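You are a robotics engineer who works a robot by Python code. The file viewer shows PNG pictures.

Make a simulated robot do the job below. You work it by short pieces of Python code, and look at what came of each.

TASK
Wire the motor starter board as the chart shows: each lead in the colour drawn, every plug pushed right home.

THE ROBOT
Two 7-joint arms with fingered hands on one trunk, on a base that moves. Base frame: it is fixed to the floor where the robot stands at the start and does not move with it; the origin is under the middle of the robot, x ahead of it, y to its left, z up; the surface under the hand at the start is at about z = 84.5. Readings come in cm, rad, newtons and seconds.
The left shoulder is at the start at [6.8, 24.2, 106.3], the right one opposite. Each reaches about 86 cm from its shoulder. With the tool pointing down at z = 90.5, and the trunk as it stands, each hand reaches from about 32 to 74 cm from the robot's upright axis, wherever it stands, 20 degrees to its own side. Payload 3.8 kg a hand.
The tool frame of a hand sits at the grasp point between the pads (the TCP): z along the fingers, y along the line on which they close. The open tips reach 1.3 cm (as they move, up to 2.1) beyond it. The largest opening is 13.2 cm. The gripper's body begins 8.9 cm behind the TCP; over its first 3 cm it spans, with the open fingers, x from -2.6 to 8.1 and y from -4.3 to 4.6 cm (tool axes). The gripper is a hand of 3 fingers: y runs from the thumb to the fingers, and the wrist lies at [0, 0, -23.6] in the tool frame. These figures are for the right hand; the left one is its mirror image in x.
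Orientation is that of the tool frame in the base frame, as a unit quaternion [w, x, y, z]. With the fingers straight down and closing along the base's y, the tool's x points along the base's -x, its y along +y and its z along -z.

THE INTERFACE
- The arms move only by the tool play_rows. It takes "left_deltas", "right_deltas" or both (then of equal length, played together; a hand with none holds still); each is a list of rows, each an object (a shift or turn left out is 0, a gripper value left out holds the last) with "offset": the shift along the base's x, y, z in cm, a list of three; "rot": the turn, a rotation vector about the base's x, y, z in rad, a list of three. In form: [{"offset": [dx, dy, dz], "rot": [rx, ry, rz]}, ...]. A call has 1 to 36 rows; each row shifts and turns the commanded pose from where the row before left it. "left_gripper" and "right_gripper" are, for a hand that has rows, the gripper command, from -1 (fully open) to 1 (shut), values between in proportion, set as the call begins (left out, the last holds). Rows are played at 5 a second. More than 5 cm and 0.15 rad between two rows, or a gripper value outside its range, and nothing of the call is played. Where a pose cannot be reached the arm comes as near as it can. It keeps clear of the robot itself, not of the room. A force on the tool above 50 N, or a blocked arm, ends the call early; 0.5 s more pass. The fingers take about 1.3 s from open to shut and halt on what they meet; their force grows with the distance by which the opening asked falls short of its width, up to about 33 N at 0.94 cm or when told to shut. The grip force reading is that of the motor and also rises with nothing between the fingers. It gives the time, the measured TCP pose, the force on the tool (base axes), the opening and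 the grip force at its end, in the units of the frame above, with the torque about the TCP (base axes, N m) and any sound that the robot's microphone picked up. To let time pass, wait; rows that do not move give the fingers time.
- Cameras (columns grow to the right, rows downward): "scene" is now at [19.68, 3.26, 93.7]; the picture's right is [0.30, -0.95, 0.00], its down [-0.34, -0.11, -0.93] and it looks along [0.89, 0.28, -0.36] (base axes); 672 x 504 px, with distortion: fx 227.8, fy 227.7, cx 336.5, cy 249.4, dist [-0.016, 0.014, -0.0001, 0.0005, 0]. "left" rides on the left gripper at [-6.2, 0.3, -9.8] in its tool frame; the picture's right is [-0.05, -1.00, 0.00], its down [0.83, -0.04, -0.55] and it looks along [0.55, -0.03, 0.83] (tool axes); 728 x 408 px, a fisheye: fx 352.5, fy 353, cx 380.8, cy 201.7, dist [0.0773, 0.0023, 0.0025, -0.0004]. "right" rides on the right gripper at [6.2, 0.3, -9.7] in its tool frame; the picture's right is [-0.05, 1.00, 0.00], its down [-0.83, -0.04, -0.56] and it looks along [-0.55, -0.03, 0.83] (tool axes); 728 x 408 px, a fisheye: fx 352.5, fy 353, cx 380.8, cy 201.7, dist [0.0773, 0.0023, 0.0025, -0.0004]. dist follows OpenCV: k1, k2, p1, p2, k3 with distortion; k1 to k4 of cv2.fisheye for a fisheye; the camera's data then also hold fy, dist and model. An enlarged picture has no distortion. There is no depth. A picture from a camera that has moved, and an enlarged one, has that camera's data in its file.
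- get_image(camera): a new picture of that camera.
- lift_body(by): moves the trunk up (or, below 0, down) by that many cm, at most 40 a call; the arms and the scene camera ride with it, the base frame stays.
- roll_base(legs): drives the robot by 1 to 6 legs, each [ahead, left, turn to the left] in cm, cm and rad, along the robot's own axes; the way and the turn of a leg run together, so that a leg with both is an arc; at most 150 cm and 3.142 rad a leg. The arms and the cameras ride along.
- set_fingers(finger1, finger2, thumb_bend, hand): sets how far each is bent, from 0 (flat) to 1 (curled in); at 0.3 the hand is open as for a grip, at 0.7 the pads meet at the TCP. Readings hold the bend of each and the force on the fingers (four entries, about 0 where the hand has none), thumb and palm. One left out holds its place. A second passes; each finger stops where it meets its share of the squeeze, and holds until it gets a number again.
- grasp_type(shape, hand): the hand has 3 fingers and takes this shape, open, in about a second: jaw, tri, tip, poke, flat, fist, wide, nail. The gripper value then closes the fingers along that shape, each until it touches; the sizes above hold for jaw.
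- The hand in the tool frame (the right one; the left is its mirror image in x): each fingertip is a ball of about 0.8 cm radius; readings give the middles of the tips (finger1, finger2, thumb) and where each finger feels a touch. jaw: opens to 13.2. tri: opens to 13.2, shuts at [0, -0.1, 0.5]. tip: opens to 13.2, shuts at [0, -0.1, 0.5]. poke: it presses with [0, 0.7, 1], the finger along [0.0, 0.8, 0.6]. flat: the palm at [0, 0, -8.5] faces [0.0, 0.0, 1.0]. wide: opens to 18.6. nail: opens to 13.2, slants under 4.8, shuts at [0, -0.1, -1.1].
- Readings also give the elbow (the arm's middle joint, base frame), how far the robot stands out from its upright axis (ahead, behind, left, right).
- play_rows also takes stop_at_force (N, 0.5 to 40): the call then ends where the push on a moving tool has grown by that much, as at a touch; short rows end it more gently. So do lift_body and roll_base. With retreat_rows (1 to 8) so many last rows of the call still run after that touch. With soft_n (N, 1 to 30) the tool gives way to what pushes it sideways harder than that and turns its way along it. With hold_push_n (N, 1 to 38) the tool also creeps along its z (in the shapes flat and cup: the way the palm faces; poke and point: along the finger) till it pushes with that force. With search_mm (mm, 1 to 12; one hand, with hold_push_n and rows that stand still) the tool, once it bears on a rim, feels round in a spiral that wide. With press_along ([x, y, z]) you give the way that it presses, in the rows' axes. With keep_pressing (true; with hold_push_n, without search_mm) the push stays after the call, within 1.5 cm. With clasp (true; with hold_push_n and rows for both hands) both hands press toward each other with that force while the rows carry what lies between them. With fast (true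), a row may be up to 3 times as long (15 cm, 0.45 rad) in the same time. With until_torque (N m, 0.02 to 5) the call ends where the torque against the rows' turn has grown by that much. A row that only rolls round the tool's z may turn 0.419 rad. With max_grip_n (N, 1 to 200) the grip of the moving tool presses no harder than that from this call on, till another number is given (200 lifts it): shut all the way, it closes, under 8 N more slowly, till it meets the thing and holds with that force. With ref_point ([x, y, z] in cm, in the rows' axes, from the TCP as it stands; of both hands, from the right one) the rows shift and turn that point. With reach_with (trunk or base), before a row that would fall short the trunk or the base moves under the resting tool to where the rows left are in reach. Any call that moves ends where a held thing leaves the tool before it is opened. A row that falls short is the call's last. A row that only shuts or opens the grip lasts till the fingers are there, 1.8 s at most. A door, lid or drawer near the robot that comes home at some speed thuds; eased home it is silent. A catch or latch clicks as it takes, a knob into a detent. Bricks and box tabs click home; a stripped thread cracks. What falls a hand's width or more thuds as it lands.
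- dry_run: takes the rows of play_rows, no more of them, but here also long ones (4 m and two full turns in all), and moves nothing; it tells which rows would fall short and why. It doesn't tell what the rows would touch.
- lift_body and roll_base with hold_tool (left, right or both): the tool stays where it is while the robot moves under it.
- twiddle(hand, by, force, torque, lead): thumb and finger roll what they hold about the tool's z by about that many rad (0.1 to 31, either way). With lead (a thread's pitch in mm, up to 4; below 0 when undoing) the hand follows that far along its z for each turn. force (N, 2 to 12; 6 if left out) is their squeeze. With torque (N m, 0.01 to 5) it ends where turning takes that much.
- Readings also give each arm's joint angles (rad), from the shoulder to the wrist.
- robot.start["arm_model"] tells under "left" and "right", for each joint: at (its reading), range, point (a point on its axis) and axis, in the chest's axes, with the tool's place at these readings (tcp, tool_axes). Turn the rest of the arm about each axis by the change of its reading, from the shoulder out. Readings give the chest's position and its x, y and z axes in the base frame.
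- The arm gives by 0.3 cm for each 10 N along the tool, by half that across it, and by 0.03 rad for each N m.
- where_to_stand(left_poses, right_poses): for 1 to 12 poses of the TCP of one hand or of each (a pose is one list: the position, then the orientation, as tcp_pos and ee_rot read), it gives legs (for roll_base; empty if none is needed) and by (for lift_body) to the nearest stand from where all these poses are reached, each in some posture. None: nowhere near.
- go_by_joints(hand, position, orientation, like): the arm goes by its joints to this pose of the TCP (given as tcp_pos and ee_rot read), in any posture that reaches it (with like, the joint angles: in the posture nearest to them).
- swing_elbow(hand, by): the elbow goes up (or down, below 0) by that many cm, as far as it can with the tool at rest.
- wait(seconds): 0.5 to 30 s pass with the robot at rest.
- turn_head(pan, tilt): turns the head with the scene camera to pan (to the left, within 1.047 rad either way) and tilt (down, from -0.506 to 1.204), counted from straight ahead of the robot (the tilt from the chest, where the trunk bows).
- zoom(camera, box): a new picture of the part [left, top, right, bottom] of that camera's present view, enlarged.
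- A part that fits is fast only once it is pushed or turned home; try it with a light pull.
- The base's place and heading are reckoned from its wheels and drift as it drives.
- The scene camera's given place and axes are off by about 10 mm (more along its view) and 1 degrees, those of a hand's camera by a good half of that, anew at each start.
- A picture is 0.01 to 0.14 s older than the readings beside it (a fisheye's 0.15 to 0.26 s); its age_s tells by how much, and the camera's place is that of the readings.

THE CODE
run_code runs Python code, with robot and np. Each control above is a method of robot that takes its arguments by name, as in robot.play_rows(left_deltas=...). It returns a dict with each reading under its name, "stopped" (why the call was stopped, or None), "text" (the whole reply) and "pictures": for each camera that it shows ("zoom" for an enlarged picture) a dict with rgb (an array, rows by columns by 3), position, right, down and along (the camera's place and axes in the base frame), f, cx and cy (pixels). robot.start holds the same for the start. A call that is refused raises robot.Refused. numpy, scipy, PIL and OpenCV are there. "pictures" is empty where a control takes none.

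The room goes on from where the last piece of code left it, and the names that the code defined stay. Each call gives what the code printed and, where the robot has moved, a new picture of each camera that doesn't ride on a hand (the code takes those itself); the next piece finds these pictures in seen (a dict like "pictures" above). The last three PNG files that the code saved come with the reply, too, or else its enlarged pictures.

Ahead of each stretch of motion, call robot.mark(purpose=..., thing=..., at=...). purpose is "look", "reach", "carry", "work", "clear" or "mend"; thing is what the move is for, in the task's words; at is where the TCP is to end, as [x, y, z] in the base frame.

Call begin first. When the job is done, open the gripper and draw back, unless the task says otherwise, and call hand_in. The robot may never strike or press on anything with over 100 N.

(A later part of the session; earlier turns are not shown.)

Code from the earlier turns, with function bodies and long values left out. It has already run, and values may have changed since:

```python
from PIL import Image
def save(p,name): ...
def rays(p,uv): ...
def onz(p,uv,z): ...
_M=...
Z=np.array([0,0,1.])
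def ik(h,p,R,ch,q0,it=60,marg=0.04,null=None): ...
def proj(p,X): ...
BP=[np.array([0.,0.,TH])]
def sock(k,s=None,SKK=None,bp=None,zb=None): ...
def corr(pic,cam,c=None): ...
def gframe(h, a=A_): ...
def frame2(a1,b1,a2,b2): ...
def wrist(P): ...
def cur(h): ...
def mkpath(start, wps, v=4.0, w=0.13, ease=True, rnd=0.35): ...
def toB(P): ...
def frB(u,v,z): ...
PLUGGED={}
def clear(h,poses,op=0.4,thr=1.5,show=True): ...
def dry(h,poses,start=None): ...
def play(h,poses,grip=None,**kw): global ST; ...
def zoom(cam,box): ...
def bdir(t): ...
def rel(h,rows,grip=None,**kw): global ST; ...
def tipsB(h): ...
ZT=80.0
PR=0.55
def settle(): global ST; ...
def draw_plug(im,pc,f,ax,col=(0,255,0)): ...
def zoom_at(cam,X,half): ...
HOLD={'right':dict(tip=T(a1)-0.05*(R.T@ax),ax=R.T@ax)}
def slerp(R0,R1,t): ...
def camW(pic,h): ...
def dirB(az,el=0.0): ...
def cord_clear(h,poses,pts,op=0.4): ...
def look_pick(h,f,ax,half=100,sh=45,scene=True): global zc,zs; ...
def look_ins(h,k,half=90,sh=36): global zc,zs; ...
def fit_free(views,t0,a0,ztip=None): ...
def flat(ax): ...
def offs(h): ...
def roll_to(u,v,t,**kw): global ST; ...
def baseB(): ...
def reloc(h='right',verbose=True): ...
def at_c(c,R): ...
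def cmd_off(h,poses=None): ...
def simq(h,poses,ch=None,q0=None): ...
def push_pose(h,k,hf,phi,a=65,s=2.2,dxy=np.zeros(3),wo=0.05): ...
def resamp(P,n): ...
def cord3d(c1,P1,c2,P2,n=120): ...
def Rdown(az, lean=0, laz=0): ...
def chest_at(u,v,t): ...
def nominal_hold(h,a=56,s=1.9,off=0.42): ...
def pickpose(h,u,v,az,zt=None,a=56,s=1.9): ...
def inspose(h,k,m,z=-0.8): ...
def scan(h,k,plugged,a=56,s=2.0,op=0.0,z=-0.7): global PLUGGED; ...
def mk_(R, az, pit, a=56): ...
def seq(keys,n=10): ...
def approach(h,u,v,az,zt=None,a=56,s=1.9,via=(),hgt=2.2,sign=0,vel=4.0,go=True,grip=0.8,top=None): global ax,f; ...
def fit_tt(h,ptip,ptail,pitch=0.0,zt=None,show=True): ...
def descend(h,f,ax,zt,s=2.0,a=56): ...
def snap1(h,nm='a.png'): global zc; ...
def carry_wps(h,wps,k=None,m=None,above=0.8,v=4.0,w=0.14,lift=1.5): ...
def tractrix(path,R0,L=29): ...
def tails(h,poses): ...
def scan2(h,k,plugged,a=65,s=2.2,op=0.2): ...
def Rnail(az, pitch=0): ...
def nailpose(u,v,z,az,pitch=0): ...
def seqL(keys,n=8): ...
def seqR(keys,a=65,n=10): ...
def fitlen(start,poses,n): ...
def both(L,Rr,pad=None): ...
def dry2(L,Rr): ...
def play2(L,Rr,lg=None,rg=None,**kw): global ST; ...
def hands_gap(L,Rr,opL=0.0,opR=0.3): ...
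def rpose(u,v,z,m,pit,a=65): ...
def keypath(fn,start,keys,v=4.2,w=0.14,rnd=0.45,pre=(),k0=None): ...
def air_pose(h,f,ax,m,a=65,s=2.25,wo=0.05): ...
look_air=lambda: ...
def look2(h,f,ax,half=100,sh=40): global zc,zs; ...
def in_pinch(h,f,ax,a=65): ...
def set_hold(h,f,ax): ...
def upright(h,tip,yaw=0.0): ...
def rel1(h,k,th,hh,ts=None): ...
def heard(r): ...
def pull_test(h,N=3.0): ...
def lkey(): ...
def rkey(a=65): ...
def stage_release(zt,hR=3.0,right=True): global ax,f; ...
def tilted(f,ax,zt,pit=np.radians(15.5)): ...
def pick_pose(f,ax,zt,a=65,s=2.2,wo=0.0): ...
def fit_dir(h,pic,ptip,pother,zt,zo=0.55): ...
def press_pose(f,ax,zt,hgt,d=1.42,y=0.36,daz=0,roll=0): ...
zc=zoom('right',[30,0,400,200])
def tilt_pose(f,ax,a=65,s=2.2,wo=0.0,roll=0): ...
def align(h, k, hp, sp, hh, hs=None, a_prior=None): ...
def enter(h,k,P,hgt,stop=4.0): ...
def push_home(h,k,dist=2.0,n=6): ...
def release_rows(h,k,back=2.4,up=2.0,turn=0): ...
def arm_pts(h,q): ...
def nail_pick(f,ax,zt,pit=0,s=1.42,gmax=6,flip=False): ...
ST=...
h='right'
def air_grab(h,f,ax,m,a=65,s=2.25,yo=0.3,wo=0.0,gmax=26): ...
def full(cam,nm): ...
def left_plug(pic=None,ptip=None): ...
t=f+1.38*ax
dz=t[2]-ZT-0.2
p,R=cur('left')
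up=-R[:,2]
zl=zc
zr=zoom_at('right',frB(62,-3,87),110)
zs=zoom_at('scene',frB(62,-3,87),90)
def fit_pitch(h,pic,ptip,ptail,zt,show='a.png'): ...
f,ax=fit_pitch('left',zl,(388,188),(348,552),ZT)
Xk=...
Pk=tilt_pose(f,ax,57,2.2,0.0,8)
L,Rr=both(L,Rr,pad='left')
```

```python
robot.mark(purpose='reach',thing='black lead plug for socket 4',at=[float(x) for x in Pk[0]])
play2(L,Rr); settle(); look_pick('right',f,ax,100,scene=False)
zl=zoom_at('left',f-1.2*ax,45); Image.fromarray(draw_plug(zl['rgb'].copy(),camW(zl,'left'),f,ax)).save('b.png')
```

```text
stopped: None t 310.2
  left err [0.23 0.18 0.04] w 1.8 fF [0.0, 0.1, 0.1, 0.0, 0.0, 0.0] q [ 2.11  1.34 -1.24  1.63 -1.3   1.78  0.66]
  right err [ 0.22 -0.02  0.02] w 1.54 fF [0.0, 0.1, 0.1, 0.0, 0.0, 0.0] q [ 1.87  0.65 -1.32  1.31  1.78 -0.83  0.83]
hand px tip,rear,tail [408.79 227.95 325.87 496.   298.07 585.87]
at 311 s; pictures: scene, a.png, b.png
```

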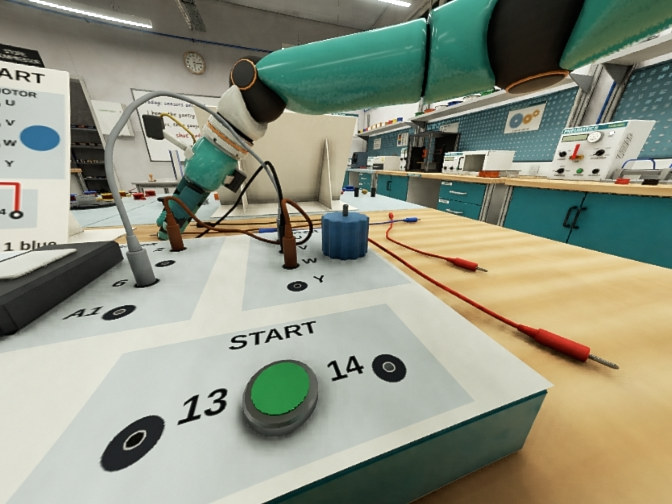

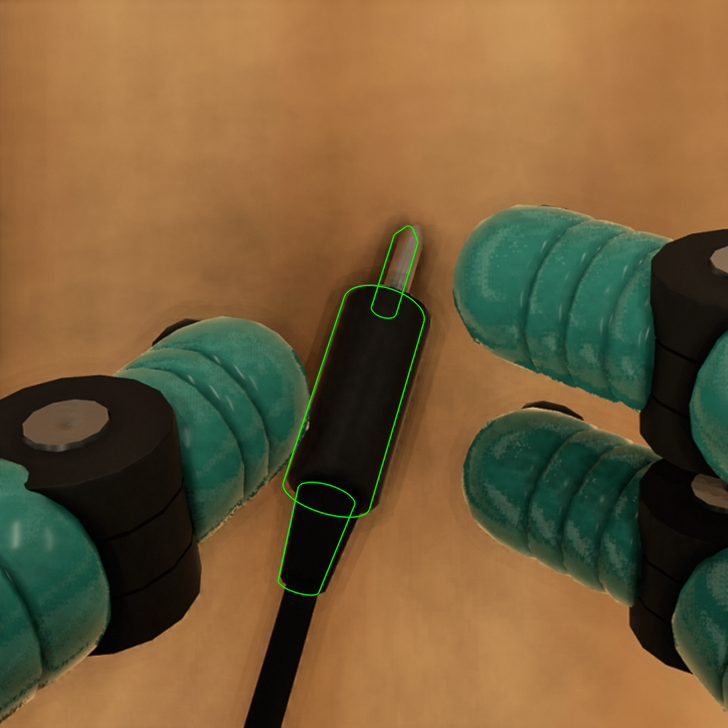

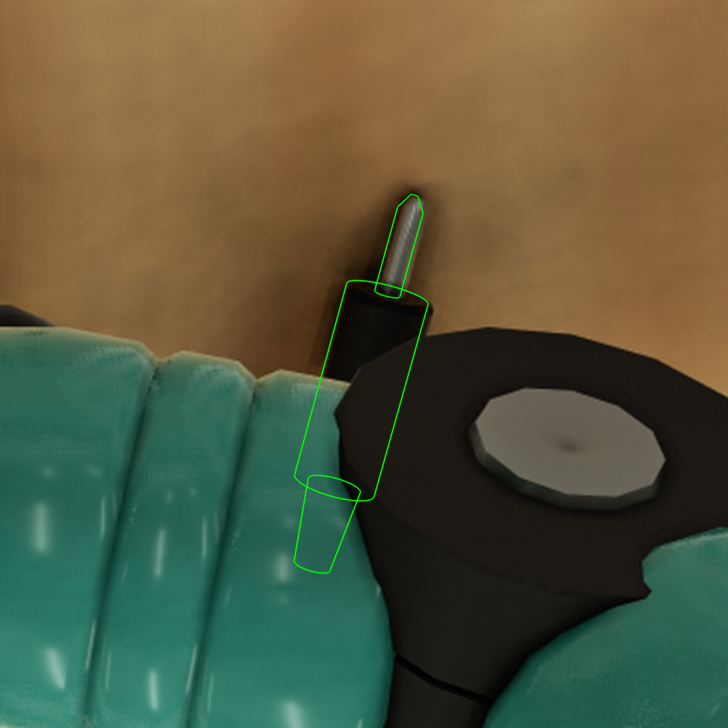

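```python
def tilt_grab(f,ax,zt,a=57,roll=8,s=2.2,wo=0.03,yo=0.2,gmax=24):
    h='right'; Pk=tilt_pose(f,ax,a,s,wo,roll); Pk=(Pk[0]-yo*Pk[1][:,1],Pk[1]); p,R=cur(h); print('shift',Pk[0]-p)
    poses=[(Pk[0]+1.6*Z+0.3*(p-Pk[0])*[1,1,0],slerp(R,Pk[1],.7)),(Pk[0]+0.8*Z,Pk[1]),(Pk[0]+0.3*Z,Pk[1]),Pk]
    r=play(h,poses,stop_at_force=4.0); print(tipsB(h)[:,2]-zt,ST['right_finger forces']); in_pinch(h,f,ax,a); look_pick(h,f,ax,100,scene=False)
def shut(h,gmax=24,dz=-0.05):
    rel(h,[dz*Z]+[np.zeros(3)]*3,grip=1.0,max_grip_n=gmax); settle(); T=np.array(ST[h+'_fingertips']); print(T.tolist(),'span',round(np.linalg.norm(T[1]-T[2]),2),ST[h+'_finger forces'])
f=f+0.05*bdir(np.radians(-19))
tilt_grab(f,ax,ZT)
```

```text
shift [-0.33 -0.03 -2.6 ]
stopped: None t 312.1 err [ 0.18  0.04 -0.02] 0.006 F [0.8, 0.5, -0.3] w 1.54 q [ 1.84  0.63 -1.35  1.3   1.78 -0.78  0.82] elbow [ 47.93 -35.27 103.94]
[2.5  0.98 1.18] [0.0, 0.1, 0.0, 0.0, 0.0, 0.1]
front in pinch (p,n,w) [2.2  0.01 0.08] axis [ 1.  0. -0.]
hand px tip,rear,tail [419.85 186.26 326.88 501.03 294.78 609.7 ]
at 312 s; pictures: scene, a.png
```

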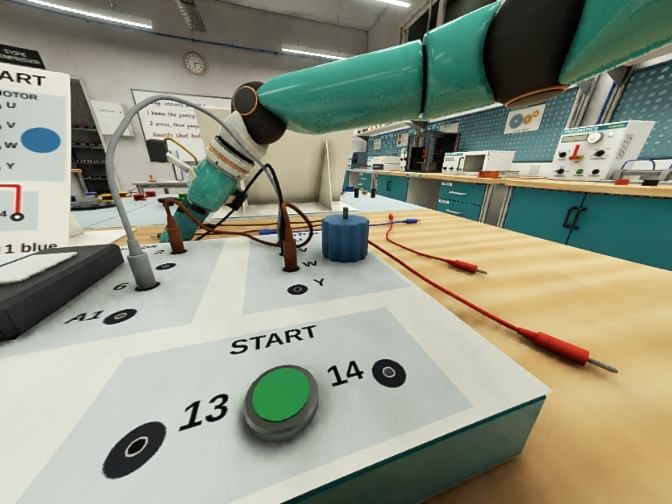

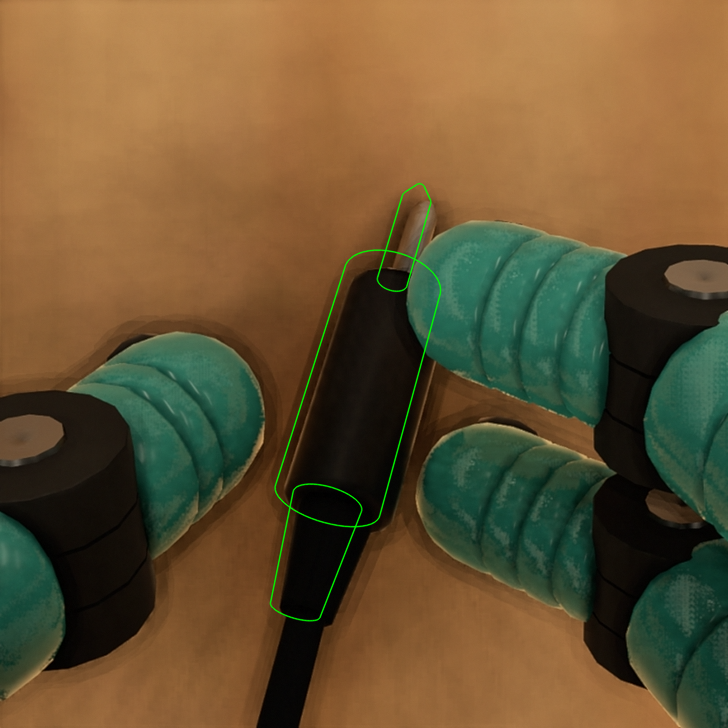

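```python
shut(h,24,0.0); look_pick('right',f,ax,100,scene=False)
zl=zoom_at('left',f-1.2*ax,45); Image.fromarray(draw_plug(zl['rgb'].copy(),camW(zl,'left'),f,ax)).save('b.png')
```

```text
stopped: None t 313.8 posB [68.33  4.62 82.02] F [-0.2, -0.5, 2.1] w 0.24 ff 24.3 fF [0.0, 18.9, 0.1, 0.0, 21.3, 0.1]
[[1.23, -0.08, 0.08], [-1.16, 1.31, 0.58], [-0.07, -0.63, 0.14]] span 2.27 [0.1, 19.2, 0.1, 0.1, 21.7, 0.0]
hand px tip,rear,tail [404.14 199.02 313.67 512.95 282.55 620.91]
at 314 s; pictures: scene, a.png, b.png
```

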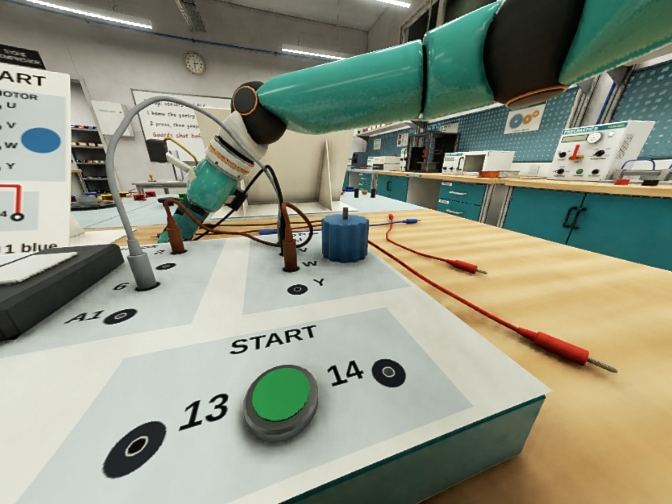

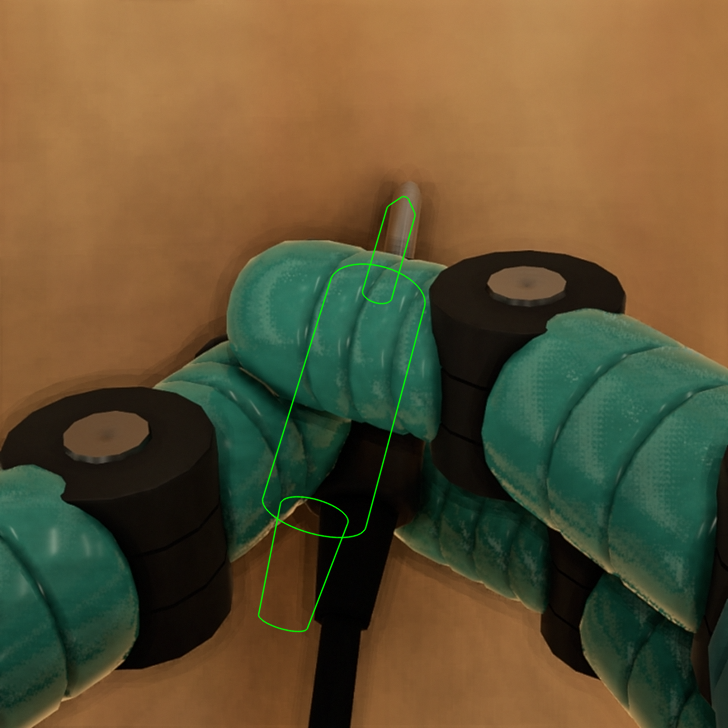

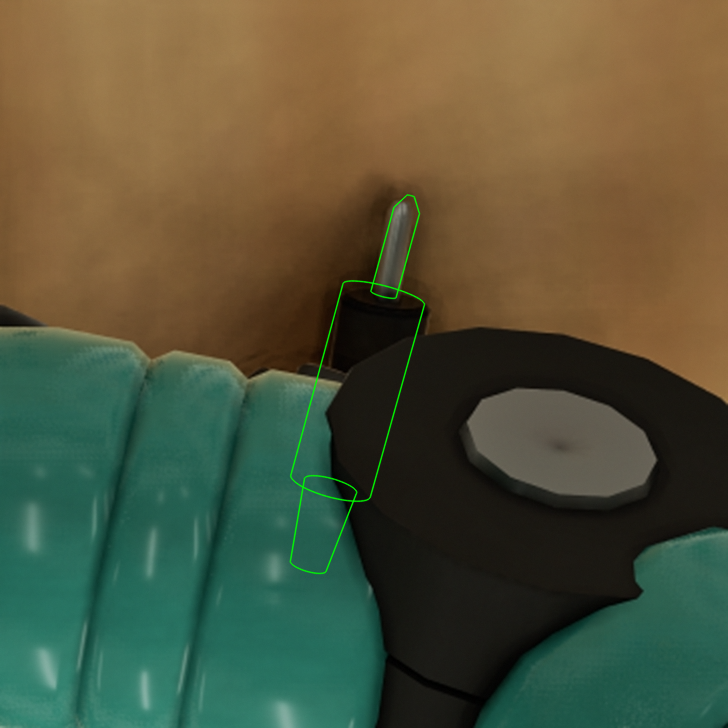

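```python
f,ax=fit_free([(camW(zc,h),{'tip':(410,180),'rear':(360,505),'tail':(340,622)},.03),(camW(zl,'left'),{'tip':(399,198),'front':(382,298)},.08)],f+1.38*ax,ax); set_hold(h,f,ax)
def side(h):
    T=np.array(ST[h+'_fingertips']); H=HOLD[h]; mid=(T[1]+T[2])/2; d=H['tip']-mid; d-=H['ax']*(d@H['ax']); w=np.cross(T[1]-T[2],H['ax']); w/=np.linalg.norm(w); w*=np.sign(w[0]); print('offset toward pocket',round(d@w,2))
side(h)
for m in (135,150,160,170,180,285,300,315,330):
    P4=inspose(h,'4',m,-1.38); print(m,toB(wrist(P4))[0],end=' '); clear(h,[P4],-0.3)
```

```text
tip [69.62  7.68 80.44] az 77.3 pitch 18.5 res [ 0.  -1.4 -0.1 -0.7  0.7  0.3 -0.6  2.3  0.1  2.4  0.2]
front in pinch (p,n,w) [2.12 0.14 0.53] axis [ 0.99 -0.1   0.1 ]
tips dist,s [(1.74, 1.55), (1.11, 2.08), (1.18, 2.23)] tool ax [0.5  0.16 0.85]
offset toward pocket 0.15
135 [ 43.57   8.6  106.86] clear {'board': (0.32, 'f1', 0), 'contactor': (0.25, 'f1', 0), 'plug6': (0.71, 'thumb', 0)}
150 [ 41.67   5.87 106.86] clear {'board': (0.32, 'f1', 0), 'contactor': (0.59, 'f1', 0), 'plug6': (1.45, 'thumb', 0)}
160 [ 40.82   3.81 106.86] clear {'board': (0.32, 'f1', 0), 'contactor': (0.82, 'f1', 0), 'plug6': (1.09, 'f1', 0)}
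170 [ 40.34   1.64 106.86] clear {'board': (0.32, 'f1', 0), 'contactor': (1.18, 'f1', 0), 'plug6': (0.58, 'f1', 0)}
180 [ 40.25  -0.58 106.86] clear {'board': (0.32, 'f1', 0), 'plug6': (0.05, 'f1', 0)}
285 [ 56.86 -12.16 106.86] clear {'board': (0.32, 'f1', 0), 'plug2': (-0.28, 'thumb', 0), 'plugU': (1.38, 'cam', 0), 'plug6': (1.29, 'f2', 0)}
300 [ 59.88 -10.74 106.86] clear {'board': (0.32, 'f1', 0), 'plug2': (0.06, 'thumb', 0)}
315 [ 62.42  -8.59 106.86] clear {'board': (0.32, 'f1', 0), 'plug2': (0.71, 'thumb', 0)}
330 [ 64.33  -5.86 106.86] clear {'board': (0.32, 'f1', 0), 'plug2': (1.45, 'thumb', 0)}
at 314 s; pictures: none, as the robot has not moved
```

```python
poses=carry_wps(h,[(68,4,87,80,30),(63,5,94.5,105,62),(55.5,5,94,138,88),(53.3,1.5,91.5,145,90)],'4',145,v=3.2,w=0.12); hands_gap([cur('left')]*len(poses),poses)
if dry(h,poses).startswith('every'):
    robot.mark(purpose='carry',thing='black lead plug to socket 4',at=[float(x) for x in poses[-1][0]])
    r=play(h,poses); settle(); print(ST['right_fingertips'],ST['right_finger forces']); look_ins(h,'4',90,45)
```

```text
19 rows
clear {'board': (1.28, 'thumb', 0)}
every row is in reach
hands gap (1.4, 'wrist', 'wrist', 11)
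stopped: None t 318.6 err [ 0.08 -0.14 -0.01] 0.008 F [-0.4, -0.9, -0.2] w 0.0 q [ 2.42  0.35 -1.66  1.75  1.54 -1.6   0.59] elbow [ 46.06 -21.67 119.74]
[[1.26, 0.13, 0.3], [-1.18, 1.29, 0.71], [-0.02, -0.67, 0.22]] [0.0, 7.8, 0.0, 0.0, 9.7, 0.1]
tip px [355.34 356.31] tail px [284.3  835.06] socket px [380.87 291.85]
tip px [355.46 311.58] tail px [ 237.24 -105.48] socket px [353.46 372.26]
at 319 s; pictures: scene, a.png, b.png
```

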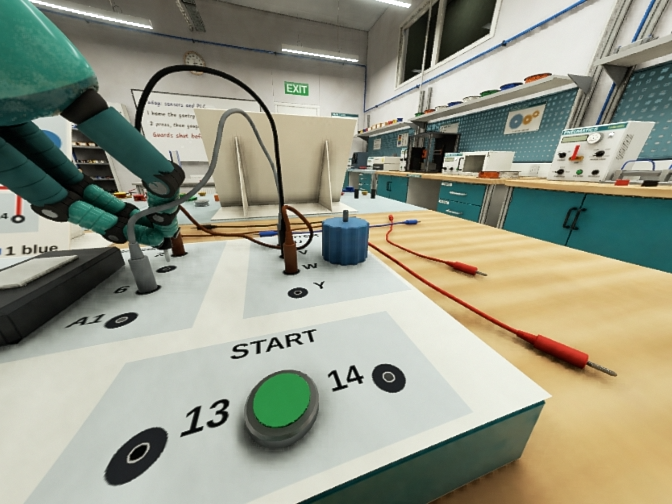

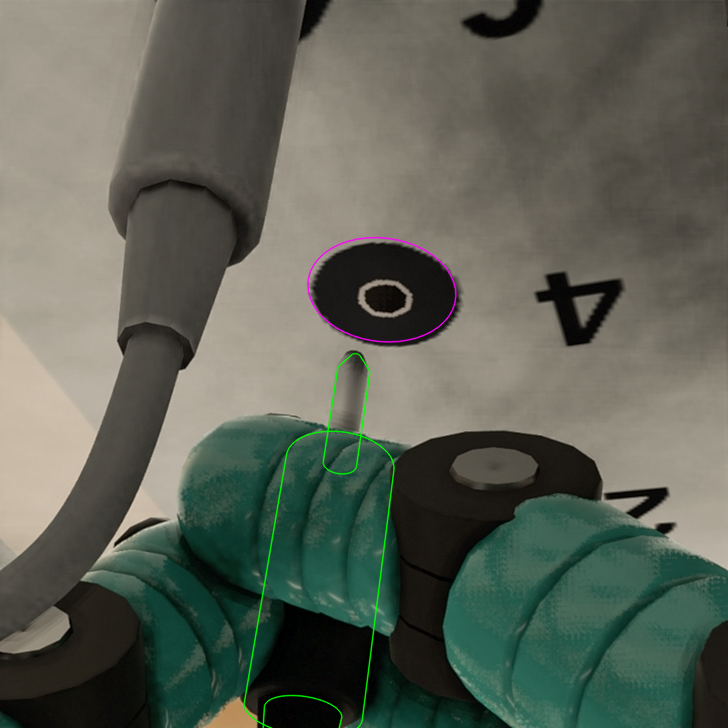

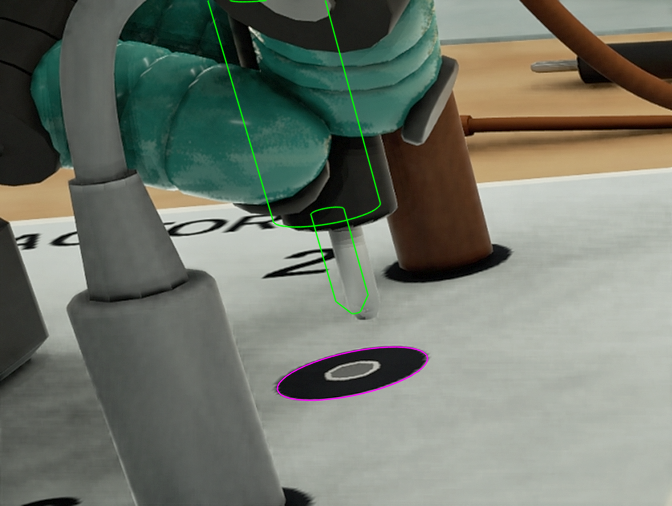

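```python
P,hg=align(h,'4',{'tip':(356,351),'rear':(303,708)},{'tip':(368,319),'front':(344,219)},(386,298),(352,371))
robot.mark(purpose='work',thing='black lead plug into socket 4',at=[float(x) for x in P[0]-1.38*Z])
dep=enter(h,'4',P,hg); look_ins(h,'4',90,45)
```

```text
hole-tip [-0.06  0.3  -0.66] axis [-0.02  0.   -1.  ] tilt 1.4 res [-0.5  0.8 -0.1 -0.3 -0.2  0.5 -0.6  0.3]
stopped: stopped in row 7 (right hand): the force on the tool changed by as much as was asked; the commanded pose now lies on the row's line, as far along as the tool got t 321.0 err [-0.12  0.01  0.48] 0.006 F [0.7, 0.4, -1.6] w 0.01 q [ 2.4   0.32 -1.68  1.76  1.5  -1.59  0.63] elbow [ 46.05 -20.61 119.15]
depth 0.72 [0.1, 12.1, 0.0, 0.1, 16.3, 0.1]
tip px [362.95 361.47] tail px [292.89 834.29] socket px [347.79 417.17]
tip px [352.3  310.24] tail px [240.67 -87.8 ] socket px [345.86 260.05]
at 321 s; pictures: scene, a.png, b.png
```

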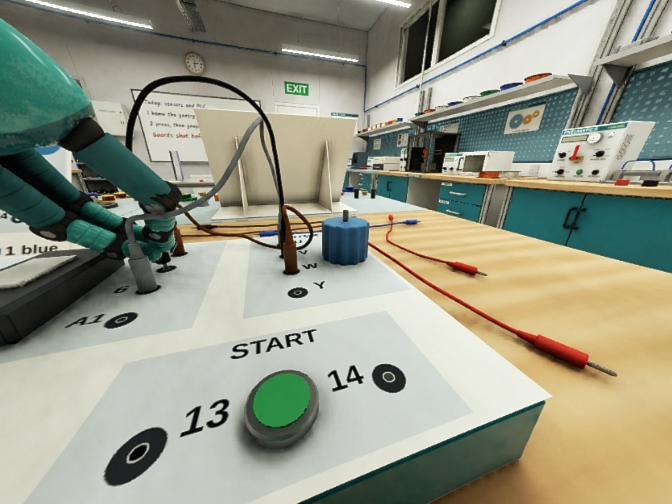

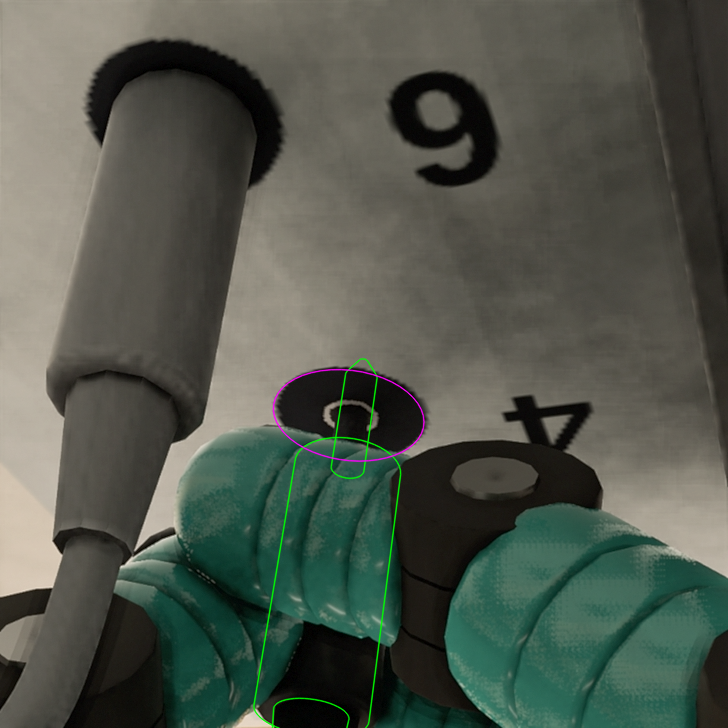

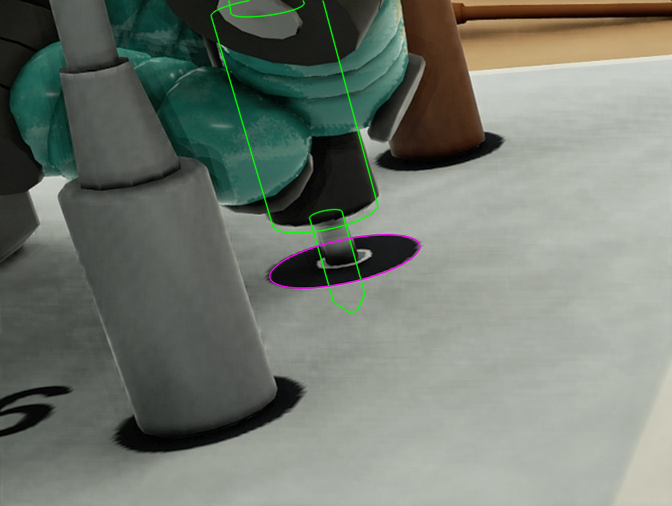

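```python
ok=push_home(h,'4',2.0)
if ok: pull_test(h)
look_ins(h,'4',90,45)
```

```text
stopped: stopped in row 6 (right hand): the force on the tool changed by as much as was asked; the commanded pose now lies on the row's line, as far along as the tool got t 322.8 posB [52.16 -0.05 86.87] F [-0.3, -2.5, -3.9] w 0.02 ff 31.9 fF [0.1, 21.1, 0.1, 0.1, 33.4, 0.1]
['heard: snap'] down 0.65 [[1.22, -0.27, 0.11], [-1.22, 1.42, 0.74], [0.02, -0.48, 0.26]] [1.69 2.16 2.22]
stopped: None t 323.3 posB [52.13 -0.09 86.91] F [1.9, -0.6, -6.2] w 0.01 ff 32.0 fF [0.1, 22.0, 0.1, 0.1, 31.4, 0.0]
stopped: stopped in row 3 (right hand): the force on the tool changed by as much as was asked; the commanded pose now lies on the row's line, as far along as the tool got t 324.4 posB [52.09 -0.08 86.89] F [2.6, -0.7, -2.8] w 0.01 ff 32.2 fF [0.1, 22.4, 0.0, 0.0, 31.3, 0.0]
[] rose 0.02
tip px [375.57 344.11] tail px [305.23 818.84] socket px [356.71 447.65]
tip px [353.98 311.67] tail px [244.4  -79.54] socket px [329.71 220.34]
at 324 s; pictures: scene, a.png, b.png
```

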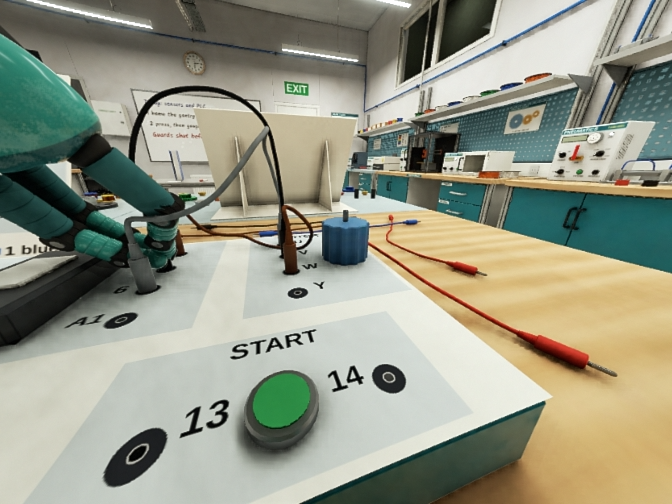

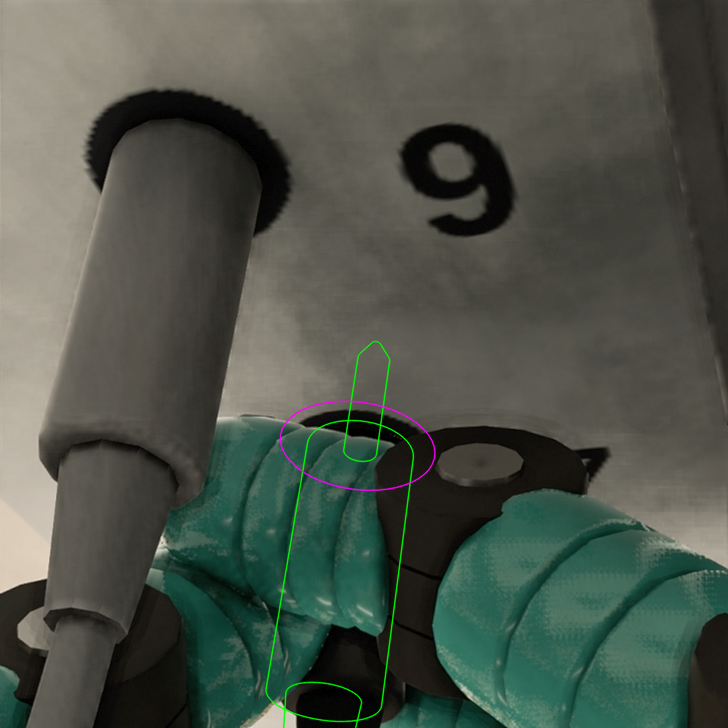

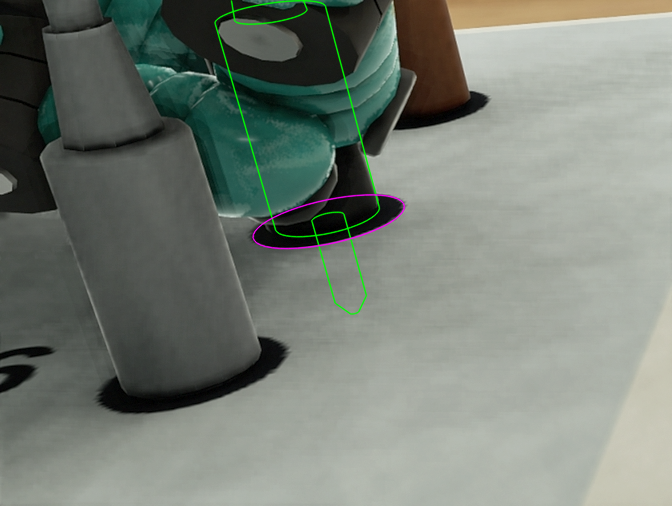

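```python
PLUGGED['4']='black'
def pull_test(h,N=3.0):
    F=np.array(ST[h+'_ft_force']); z0=cur(h)[0][2]
    if F[2]<-2.5: print('already pulling',F); return
    if F[2]>5: r=rel(h,[float(np.clip(0.05*F[2],0.1,1.0))*Z,np.zeros(3)]); F=np.array(r[h+'_ft_force'])
    if F[2]<-2.5: print('already pulling',F); return
    r=rel(h,[0.15*Z]*8,stop_at_force=float(max(2.0,N+F[2]))); print(heard(r),'rose',round(cur(h)[0][2]-z0,2)); return r
pre=release_rows(h,'4',back=2.0,up=2.4,turn=-15); pre=[(p-0.25*Z*(i<2),R) for i,(p,R) in enumerate(pre)]; print(rkey())
Rr=keypath(rpose,None,[(50.5,4,96,140,90),(47,4,104,150,82)],pre=pre,v=3.2); clear(h,Rr,0.3); hands_gap([cur('left')]*len(Rr),Rr); t_=dry(h,Rr); print(t_.split('\n')[0])
if t_.startswith('every'):
    robot.mark(purpose='clear',thing='black lead plug in 4',at=[float(x) for x in Rr[-1][0]])
    play(h,Rr,grip=0.76); settle(); zs=zoom_at('scene',frB(53,-5,88),110); save(zs,'a.png'); zc=zoom_at('right',sock('4')+Z,60); save(zc,'b.png')
```

```text
plug in tool [-0.7   0.4   0.42]
[ 52.77  -0.34  86.83 135.03  96.98]
clear {'board': (0.14, 'f1', 0), 'contactor': (-0.58, 'f1', 1), 'plug6': (0.17, 'thumb', 2), 'plug4': (0.16, 'f2', 0)}
hands gap (10.9, 'f2', 'f2', 6)
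every row is in reach
stopped: None t 327.1 err [-0.1 -0.1  0.3] 0.006 F [-0.5, 0.0, 0.0] w 1.73 q [ 2.54  0.43 -1.29  1.64  1.85 -1.77  0.18] elbow [ 43.59 -23.02 125.73]
at 328 s; pictures: scene, a.png, b.png
```

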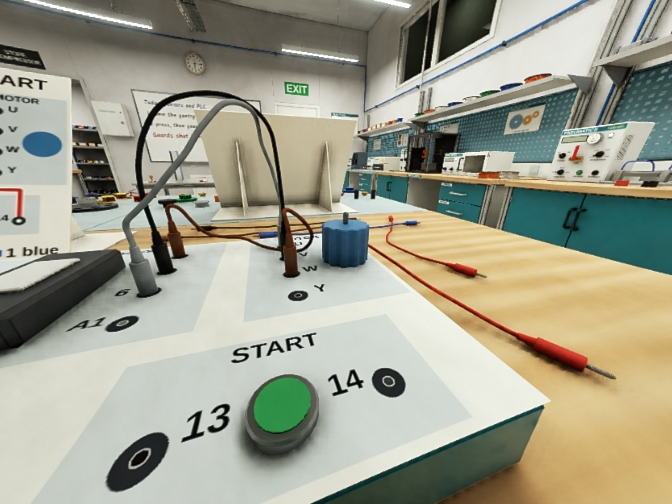

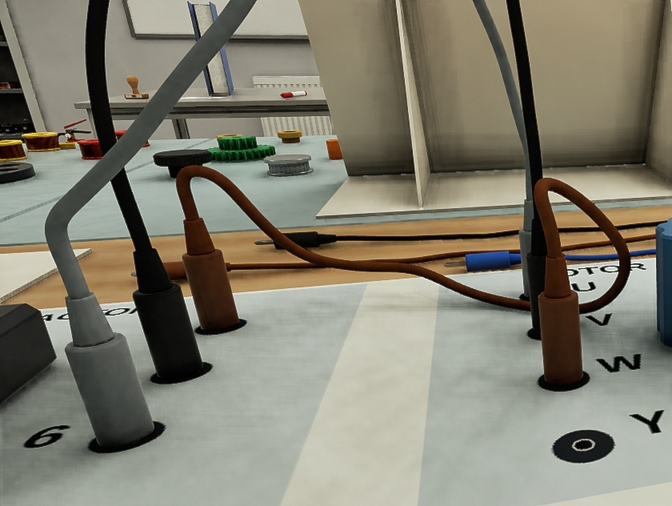

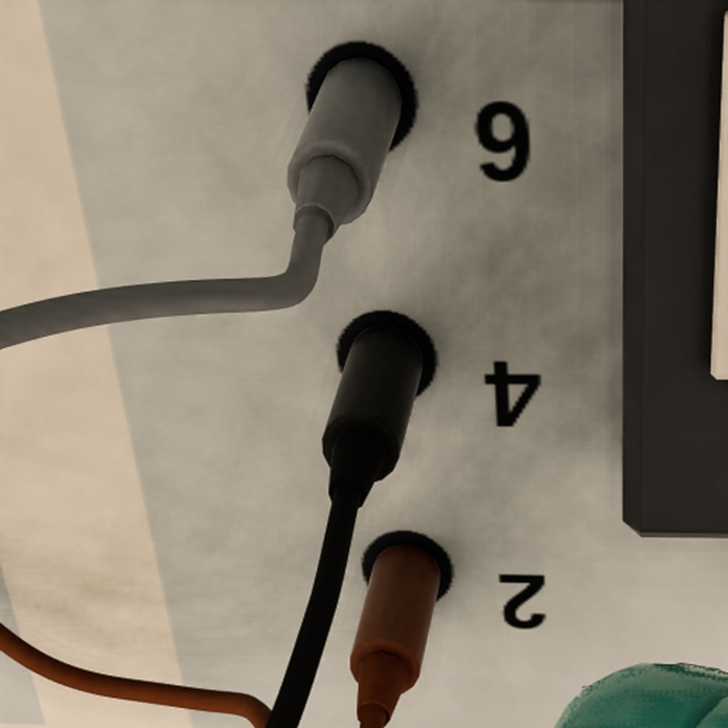

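```python
Ps=full('scene','a.png'); Pl=full('left','b.png'); Pr=full('right','c.png'); print(baseB(), lkey(), rkey())
```

```text
[ 7.6  -5.13 -0.02] [ 61.3   20.02 100.92  80.12  -0.09] [ 46.88   3.93 104.28 150.16  82.18]
at 328 s; pictures: a.png, b.png, c.png
```

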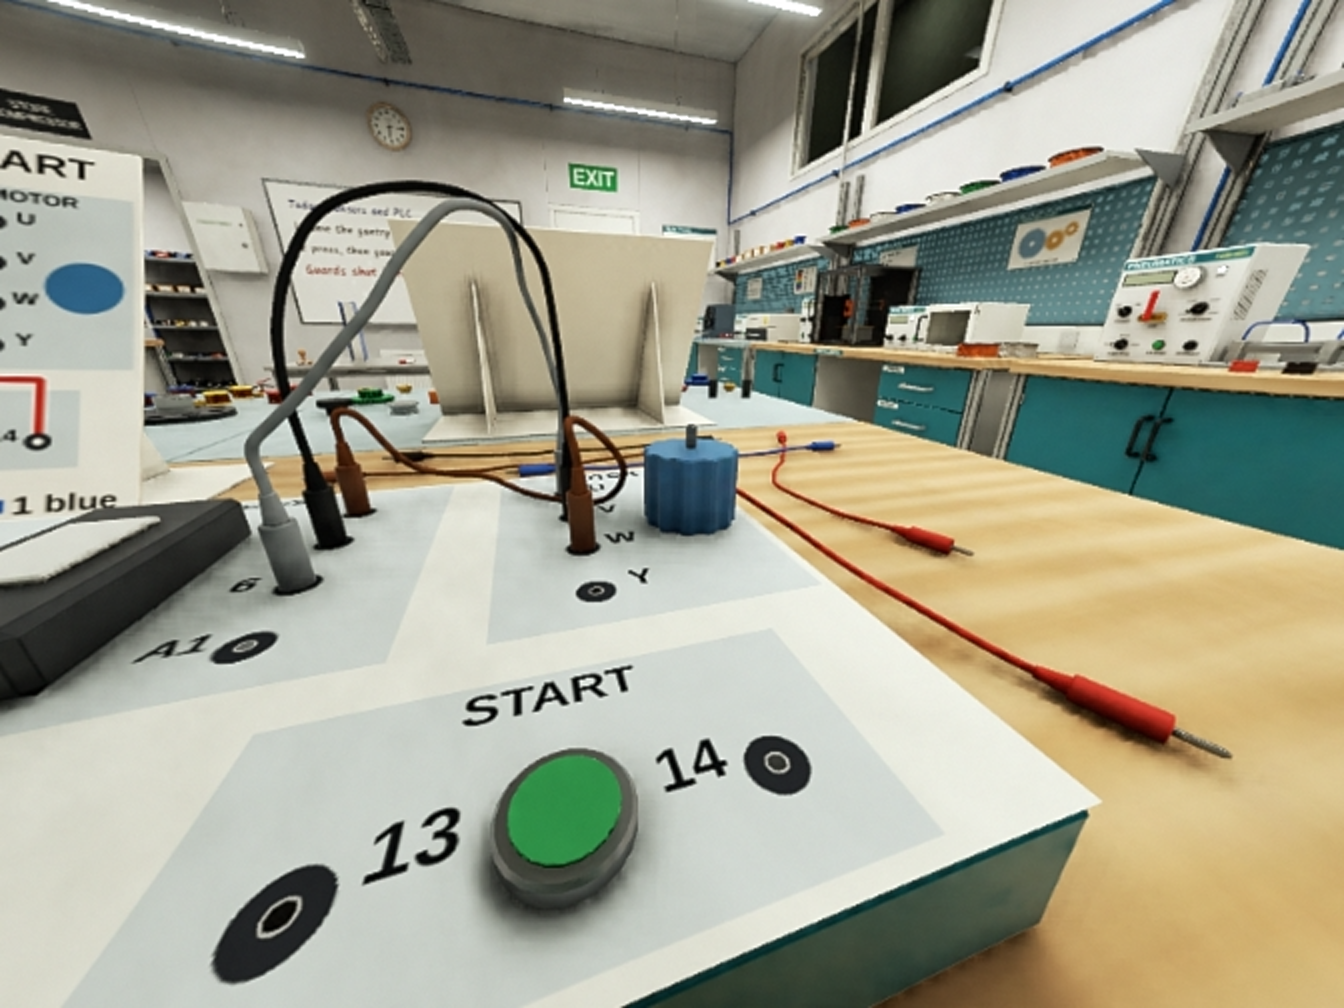

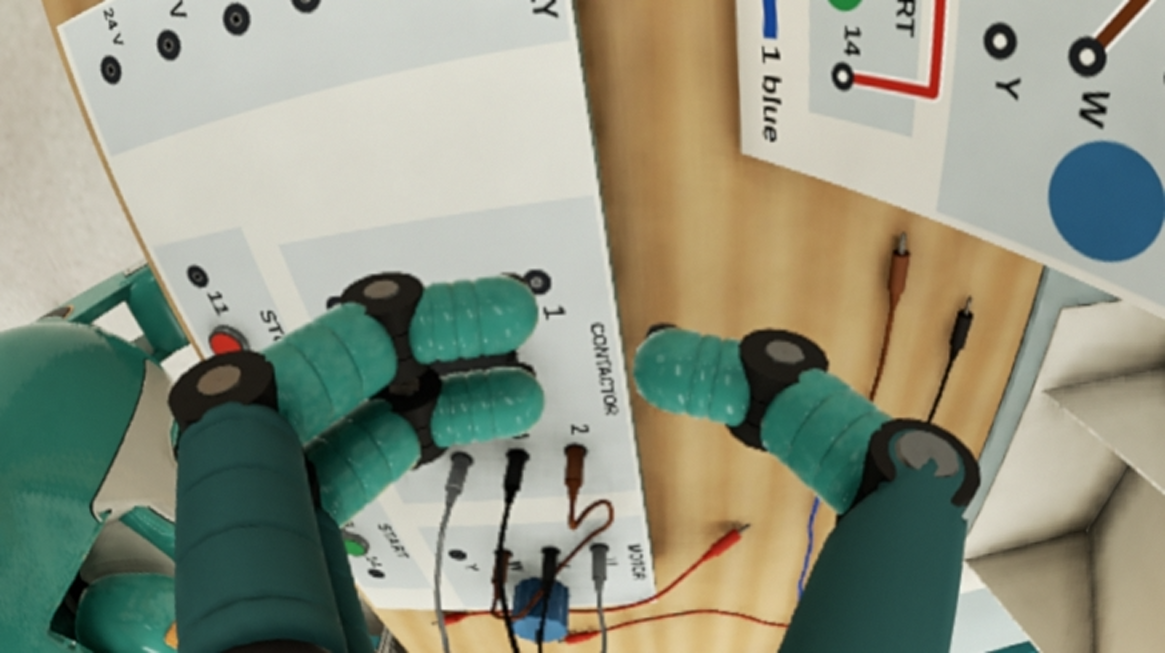

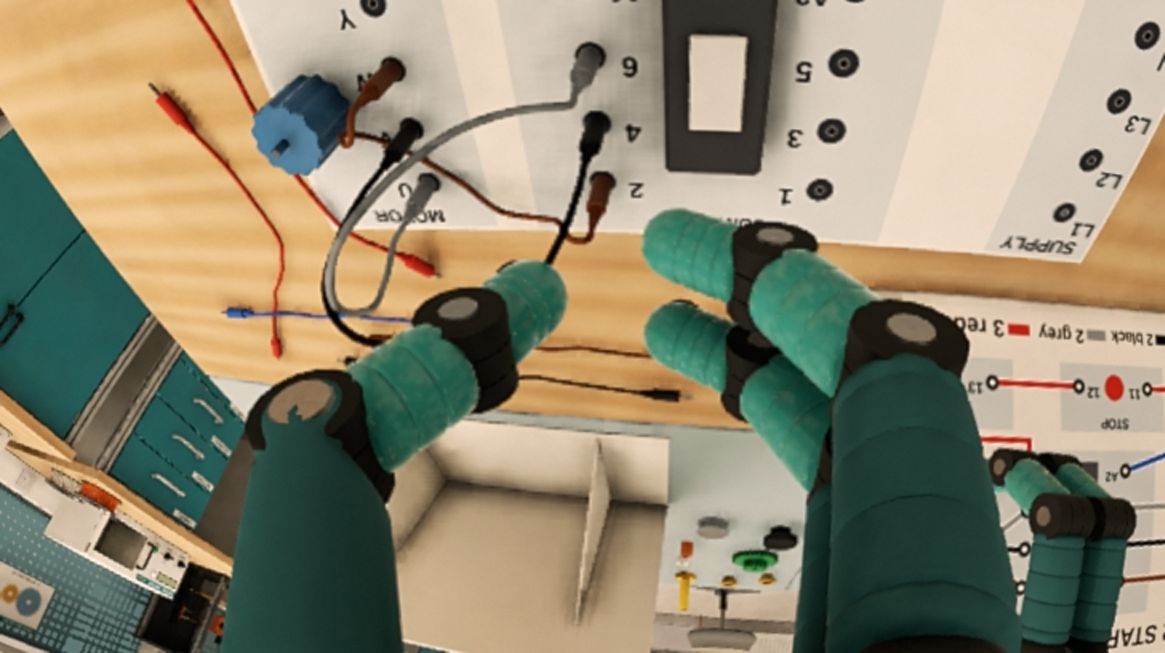

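```python
def mk_(R,az,pit,a=56):
    p_,n_,w_=gframe('right',np.radians(a)); return frame2(p_,w_,dirB(np.radians(az),-np.radians(pit)),dirB(np.radians(az),np.radians(90-pit)))
h='right'
def pathq(h,fn,k0,keys,ch,q0=None):
    q=np.array(ST[h+'_joint angles']) if q0 is None else q0; out=[]; K=[np.array(k0,float)]+[np.array(k,float) for k in keys]; m=_M[h]
    for a,b in zip(K[:-1],K[1:]):
        for t in np.linspace(0,1,6)[1:]: q,e=ik(h,*fn(*(a+(b-a)*t)),ch,q,30)
        out.append((round(float(e),1),round(float(np.min(np.minimum(q-m['rg'][:,0],m['rg'][:,1]-q))),2)))
    return out,q
print(_M['left']['rg'].T,_M['right']['rg'].T, ST['stands out'], ST['trunk travel left (down, up)'])
LK=[(79.7,8.8,80.55,90,5),(76,4,105,45,35),(60,16,124,0,56),(57,28,110,45,20),(57,39,82,90,-22)]
RK=[(57,16,89,180,90),(57,13,86.7,180,90),(55,25,100,130,60),(57,38.5,81.3,90,28),(57,33,92,130,60),(57,29.5,86.7,180,90)]
for st in [(9,-2,-0.3),(10,2,-0.2),(11,4,-0.1),(12,4,0),(12,8,-0.1),(8,6,0),(5,8,0.2),(8,12,0)]:
    ch=chest_at(*st); print(st,'L',pathq('left',nailpose,lkey(),LK,ch)[0]); print('      R',pathq('right',rpose,rkey(),RK,ch)[0])
zc=zoom('left',[440,40,700,300]); save(zc,'a.png')
```

```text
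[[-1.15 -0.4  -2.57  0.03 -2.86 -2.01 -3.  ]
 [ 2.97  2.57  2.57  2.51  2.86  2.01  3.  ]] [[-1.15 -0.4  -2.57  0.03 -2.86 -2.01 -3.  ]
 [ 2.97  2.57  2.57  2.51  2.86  2.01  3.  ]] [60.0, 28.0, 52.5, 30.1] [-37.8, 10.4]
(9, -2, -0.3) L [(0.0, 0.54), (0.0, 0.13), (0.0, 0.18), (2.7, 0.04), (0.0, 0.17)]
      R [(0.0, 0.27), (0.0, 0.35), (5.2, 0.04), (8.1, 0.04), (10.6, 0.04), (6.9, 0.04)]
(10, 2, -0.2) L [(0.0, 0.52), (0.0, 0.17), (0.0, 0.23), (0.0, 0.06), (0.0, 0.44)]
      R [(0.0, 0.52), (0.0, 0.59), (2.3, 0.08), (2.0, 0.04), (5.8, 0.04), (0.9, 0.04)]
(11, 4, -0.1) L [(0.0, 0.5), (0.0, 0.21), (0.0, 0.24), (0.0, 0.1), (0.0, 0.61)]
      R [(0.0, 0.57), (0.0, 0.59), (0.0, 0.31), (0.0, 0.23), (2.6, 0.04), (0.0, 0.22)]
(12, 4, 0) L [(0.0, 0.17), (0.0, 0.24), (0.0, 0.24), (0.0, 0.15), (0.0, 0.64)]
      R [(0.0, 0.52), (0.0, 0.55), (0.0, 0.34), (0.0, 0.41), (0.7, 0.06), (0.0, 0.36)]
(12, 8, -0.1) L [(0.0, 0.5), (0.0, 0.2), (0.0, 0.21), (0.0, 0.11), (0.0, 0.49)]
      R [(0.0, 0.54), (0.0, 0.57), (0.0, 0.34), (0.0, 0.41), (0.0, 0.11), (0.0, 0.38)]
(8, 6, 0) L [(3.7, 0.44), (0.0, 0.21), (0.0, 0.15), (0.0, 0.25), (0.0, 0.71)]
      R [(0.0, 0.55), (0.0, 0.57), (0.0, 0.31), (0.0, 0.44), (1.4, 0.04), (0.0, 0.42)]
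(5, 8, 0.2) L [(10.6, 0.44), (6.5, 0.39), (0.0, 0.09), (0.0, 0.26), (0.0, 0.75)]
      R [(0.0, 0.5), (0.0, 0.49), (0.0, 0.32), (0.0, 0.8), (0.0, 0.42), (0.0, 0.6)]
(8, 12, 0) L [(5.8, 0.04), (3.1, 0.04), (15.5, 0.04), (16.6, 0.04), (14.8, 0.04)]
      R [(0.0, 0.53), (0.0, 0.49), (0.0, 0.32), (0.0, 0.65), (0.0, 0.42), (0.0, 0.62)]
at 328 s; pictures: a.png
```

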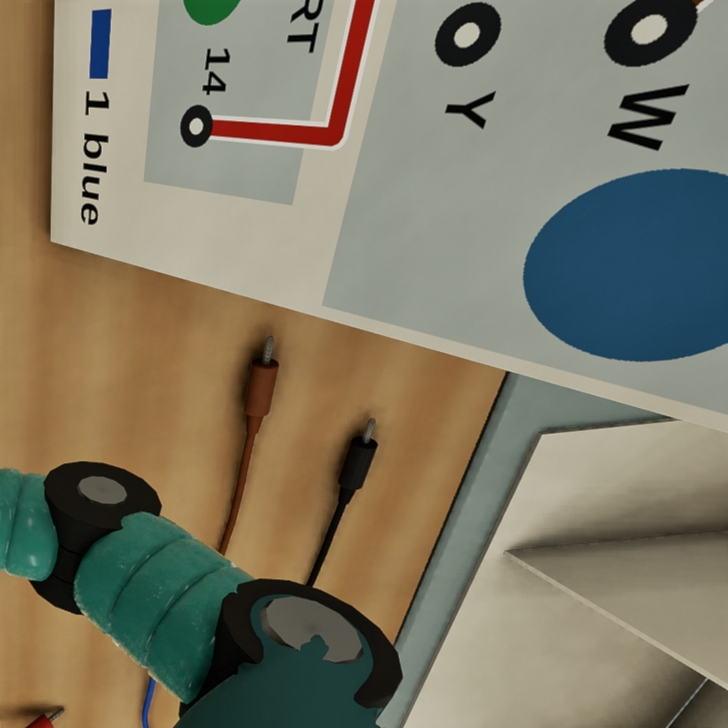

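```python
pc=camW(zc,'left'); r_=rays(pc,[[51,241],[728,432]]); n=np.cross(r_[0],r_[1]); n/=np.linalg.norm(n)
ps=corr(Ps,'scene'); E=[]
for px in [(139/2,503/2),(141/2,330/2),(143/2,155/2)]:
    d=rays(ps,[px])[0]; t=((pc['position']-ps['position'])@n)/(d@n); E.append(toB(ps['position']+t*d)[0])
print(np.array(E), toB(ps['position']))
print('foot',toB(onz(pc,[[51,241]],ZT+0.3)))
print('brown',toB(onz(pc,[[270,338],[253,433]],ZT+.55)),'black',toB(onz(pc,[[371,419],[343,506]],ZT+.55)),'table rear edge',toB(onz(pc,[[507,374],[400,635]],ZT)))
zs=zoom('scene',[0,170,200,320]); save(zs,'a.png')
```

```text
[[ 69.86  17.49  82.2 ]
 [ 76.49  17.44  93.76]
 [ 84.17  17.27 106.66]] [[29.11 -9.55 94.4 ]]
foot [[68.9  17.45 80.3 ]]
brown [[79.25 11.56 80.55]
 [79.34  6.18 80.55]] black [[85.21  6.28 80.55]
 [85.14  0.61 80.55]] table rear edge [[ 91.7    7.76  80.  ]
 [ 91.82 -11.43  80.  ]]
at 328 s; pictures: a.png
```

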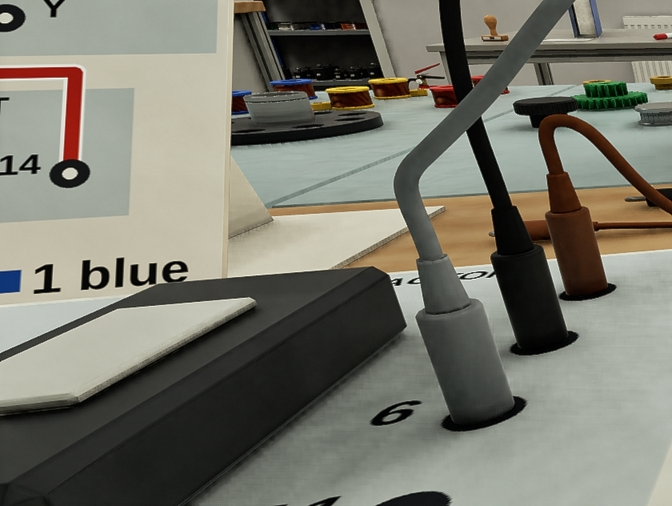

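```python
CHL=np.radians(29)
ARCH=[np.array([frB(*x) for x in c]) for c in ([(49,0,88.8),(49,0.7,91),(51,-3,96),(54,-7,99),(56,-10,97),(57,-11.5,89)],[(53,0,88.8),(53,0.5,95),(53,-5,99.5),(53,-11,96),(53,-11.5,89)])]
ARCHB=[toB(a) for a in ARCH]
robot.mark(purpose='reach',thing='brown lead for L1-1',at=frB(79.3,8.0,84.5).tolist())
roll_to(9,2,-0.25); reloc('right'); print(baseB(),lkey(),rkey())
h='left'
poses=keypath(nailpose,cur(h),[(74,6.5,96,80,3),(79.3,7.2,87.5,90,3),(79.3,8.2,83.6,90,3)],k0=lkey())
clear(h,poses,0.7,thr=3); print(dry(h,poses)[:200], simq(h,poses))
```

```text
roll None 329.2 baseB [ 9.35  1.88 -0.25]
scene {'14': [-0.0, -0.04], 'Y': [-0.01, -0.04], 'A1': [-0.02, -0.04]}
right {'3': [0.08, 0.16], '1': [0.07, 0.15]}
SC 0.9996 ZB 84.499 +- 0.04 BP [0.68, -0.182, 0.299] {'left': [0.553, -0.422, -1.099, 0.006, -0.002, 0.005], 'right': [0.141, 0.161, -0.381, 0.002, -0.002, -0.011], 'scene': [0.148, -0.63, 1.506, 0.0, -0.01, -0.012]}
rms [0.5, 0.6, 0.3, 0.6, 0.2, 0.6, 0.8, 0.6, 0.7, 0.6, 0.2, 0.3, 0.4, 0.2, 0.4, 0.4]
[ 9.24  1.75 -0.25] [ 67.03  14.53 100.97  67.09  -0.08] [ 49.29   1.99 104.23 137.14  82.13]
clear {'table': (1.74, 'f2', 7), 'chart': (1.04, 'cam', 7)}
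every row is in reach
left fingertips at the last pose, as now bent (base frame): [[71.9, 31.6, 84.2], [72.7, 29.4, 84.1], [75.7, 31.6, 84.2]] (array([ 1.91,  0.85, -1.4 ,  0.95, -1.51,  1.52,  0.76]), np.float64(0.02), np.float64(0.26))
at 329 s; pictures: scene
```

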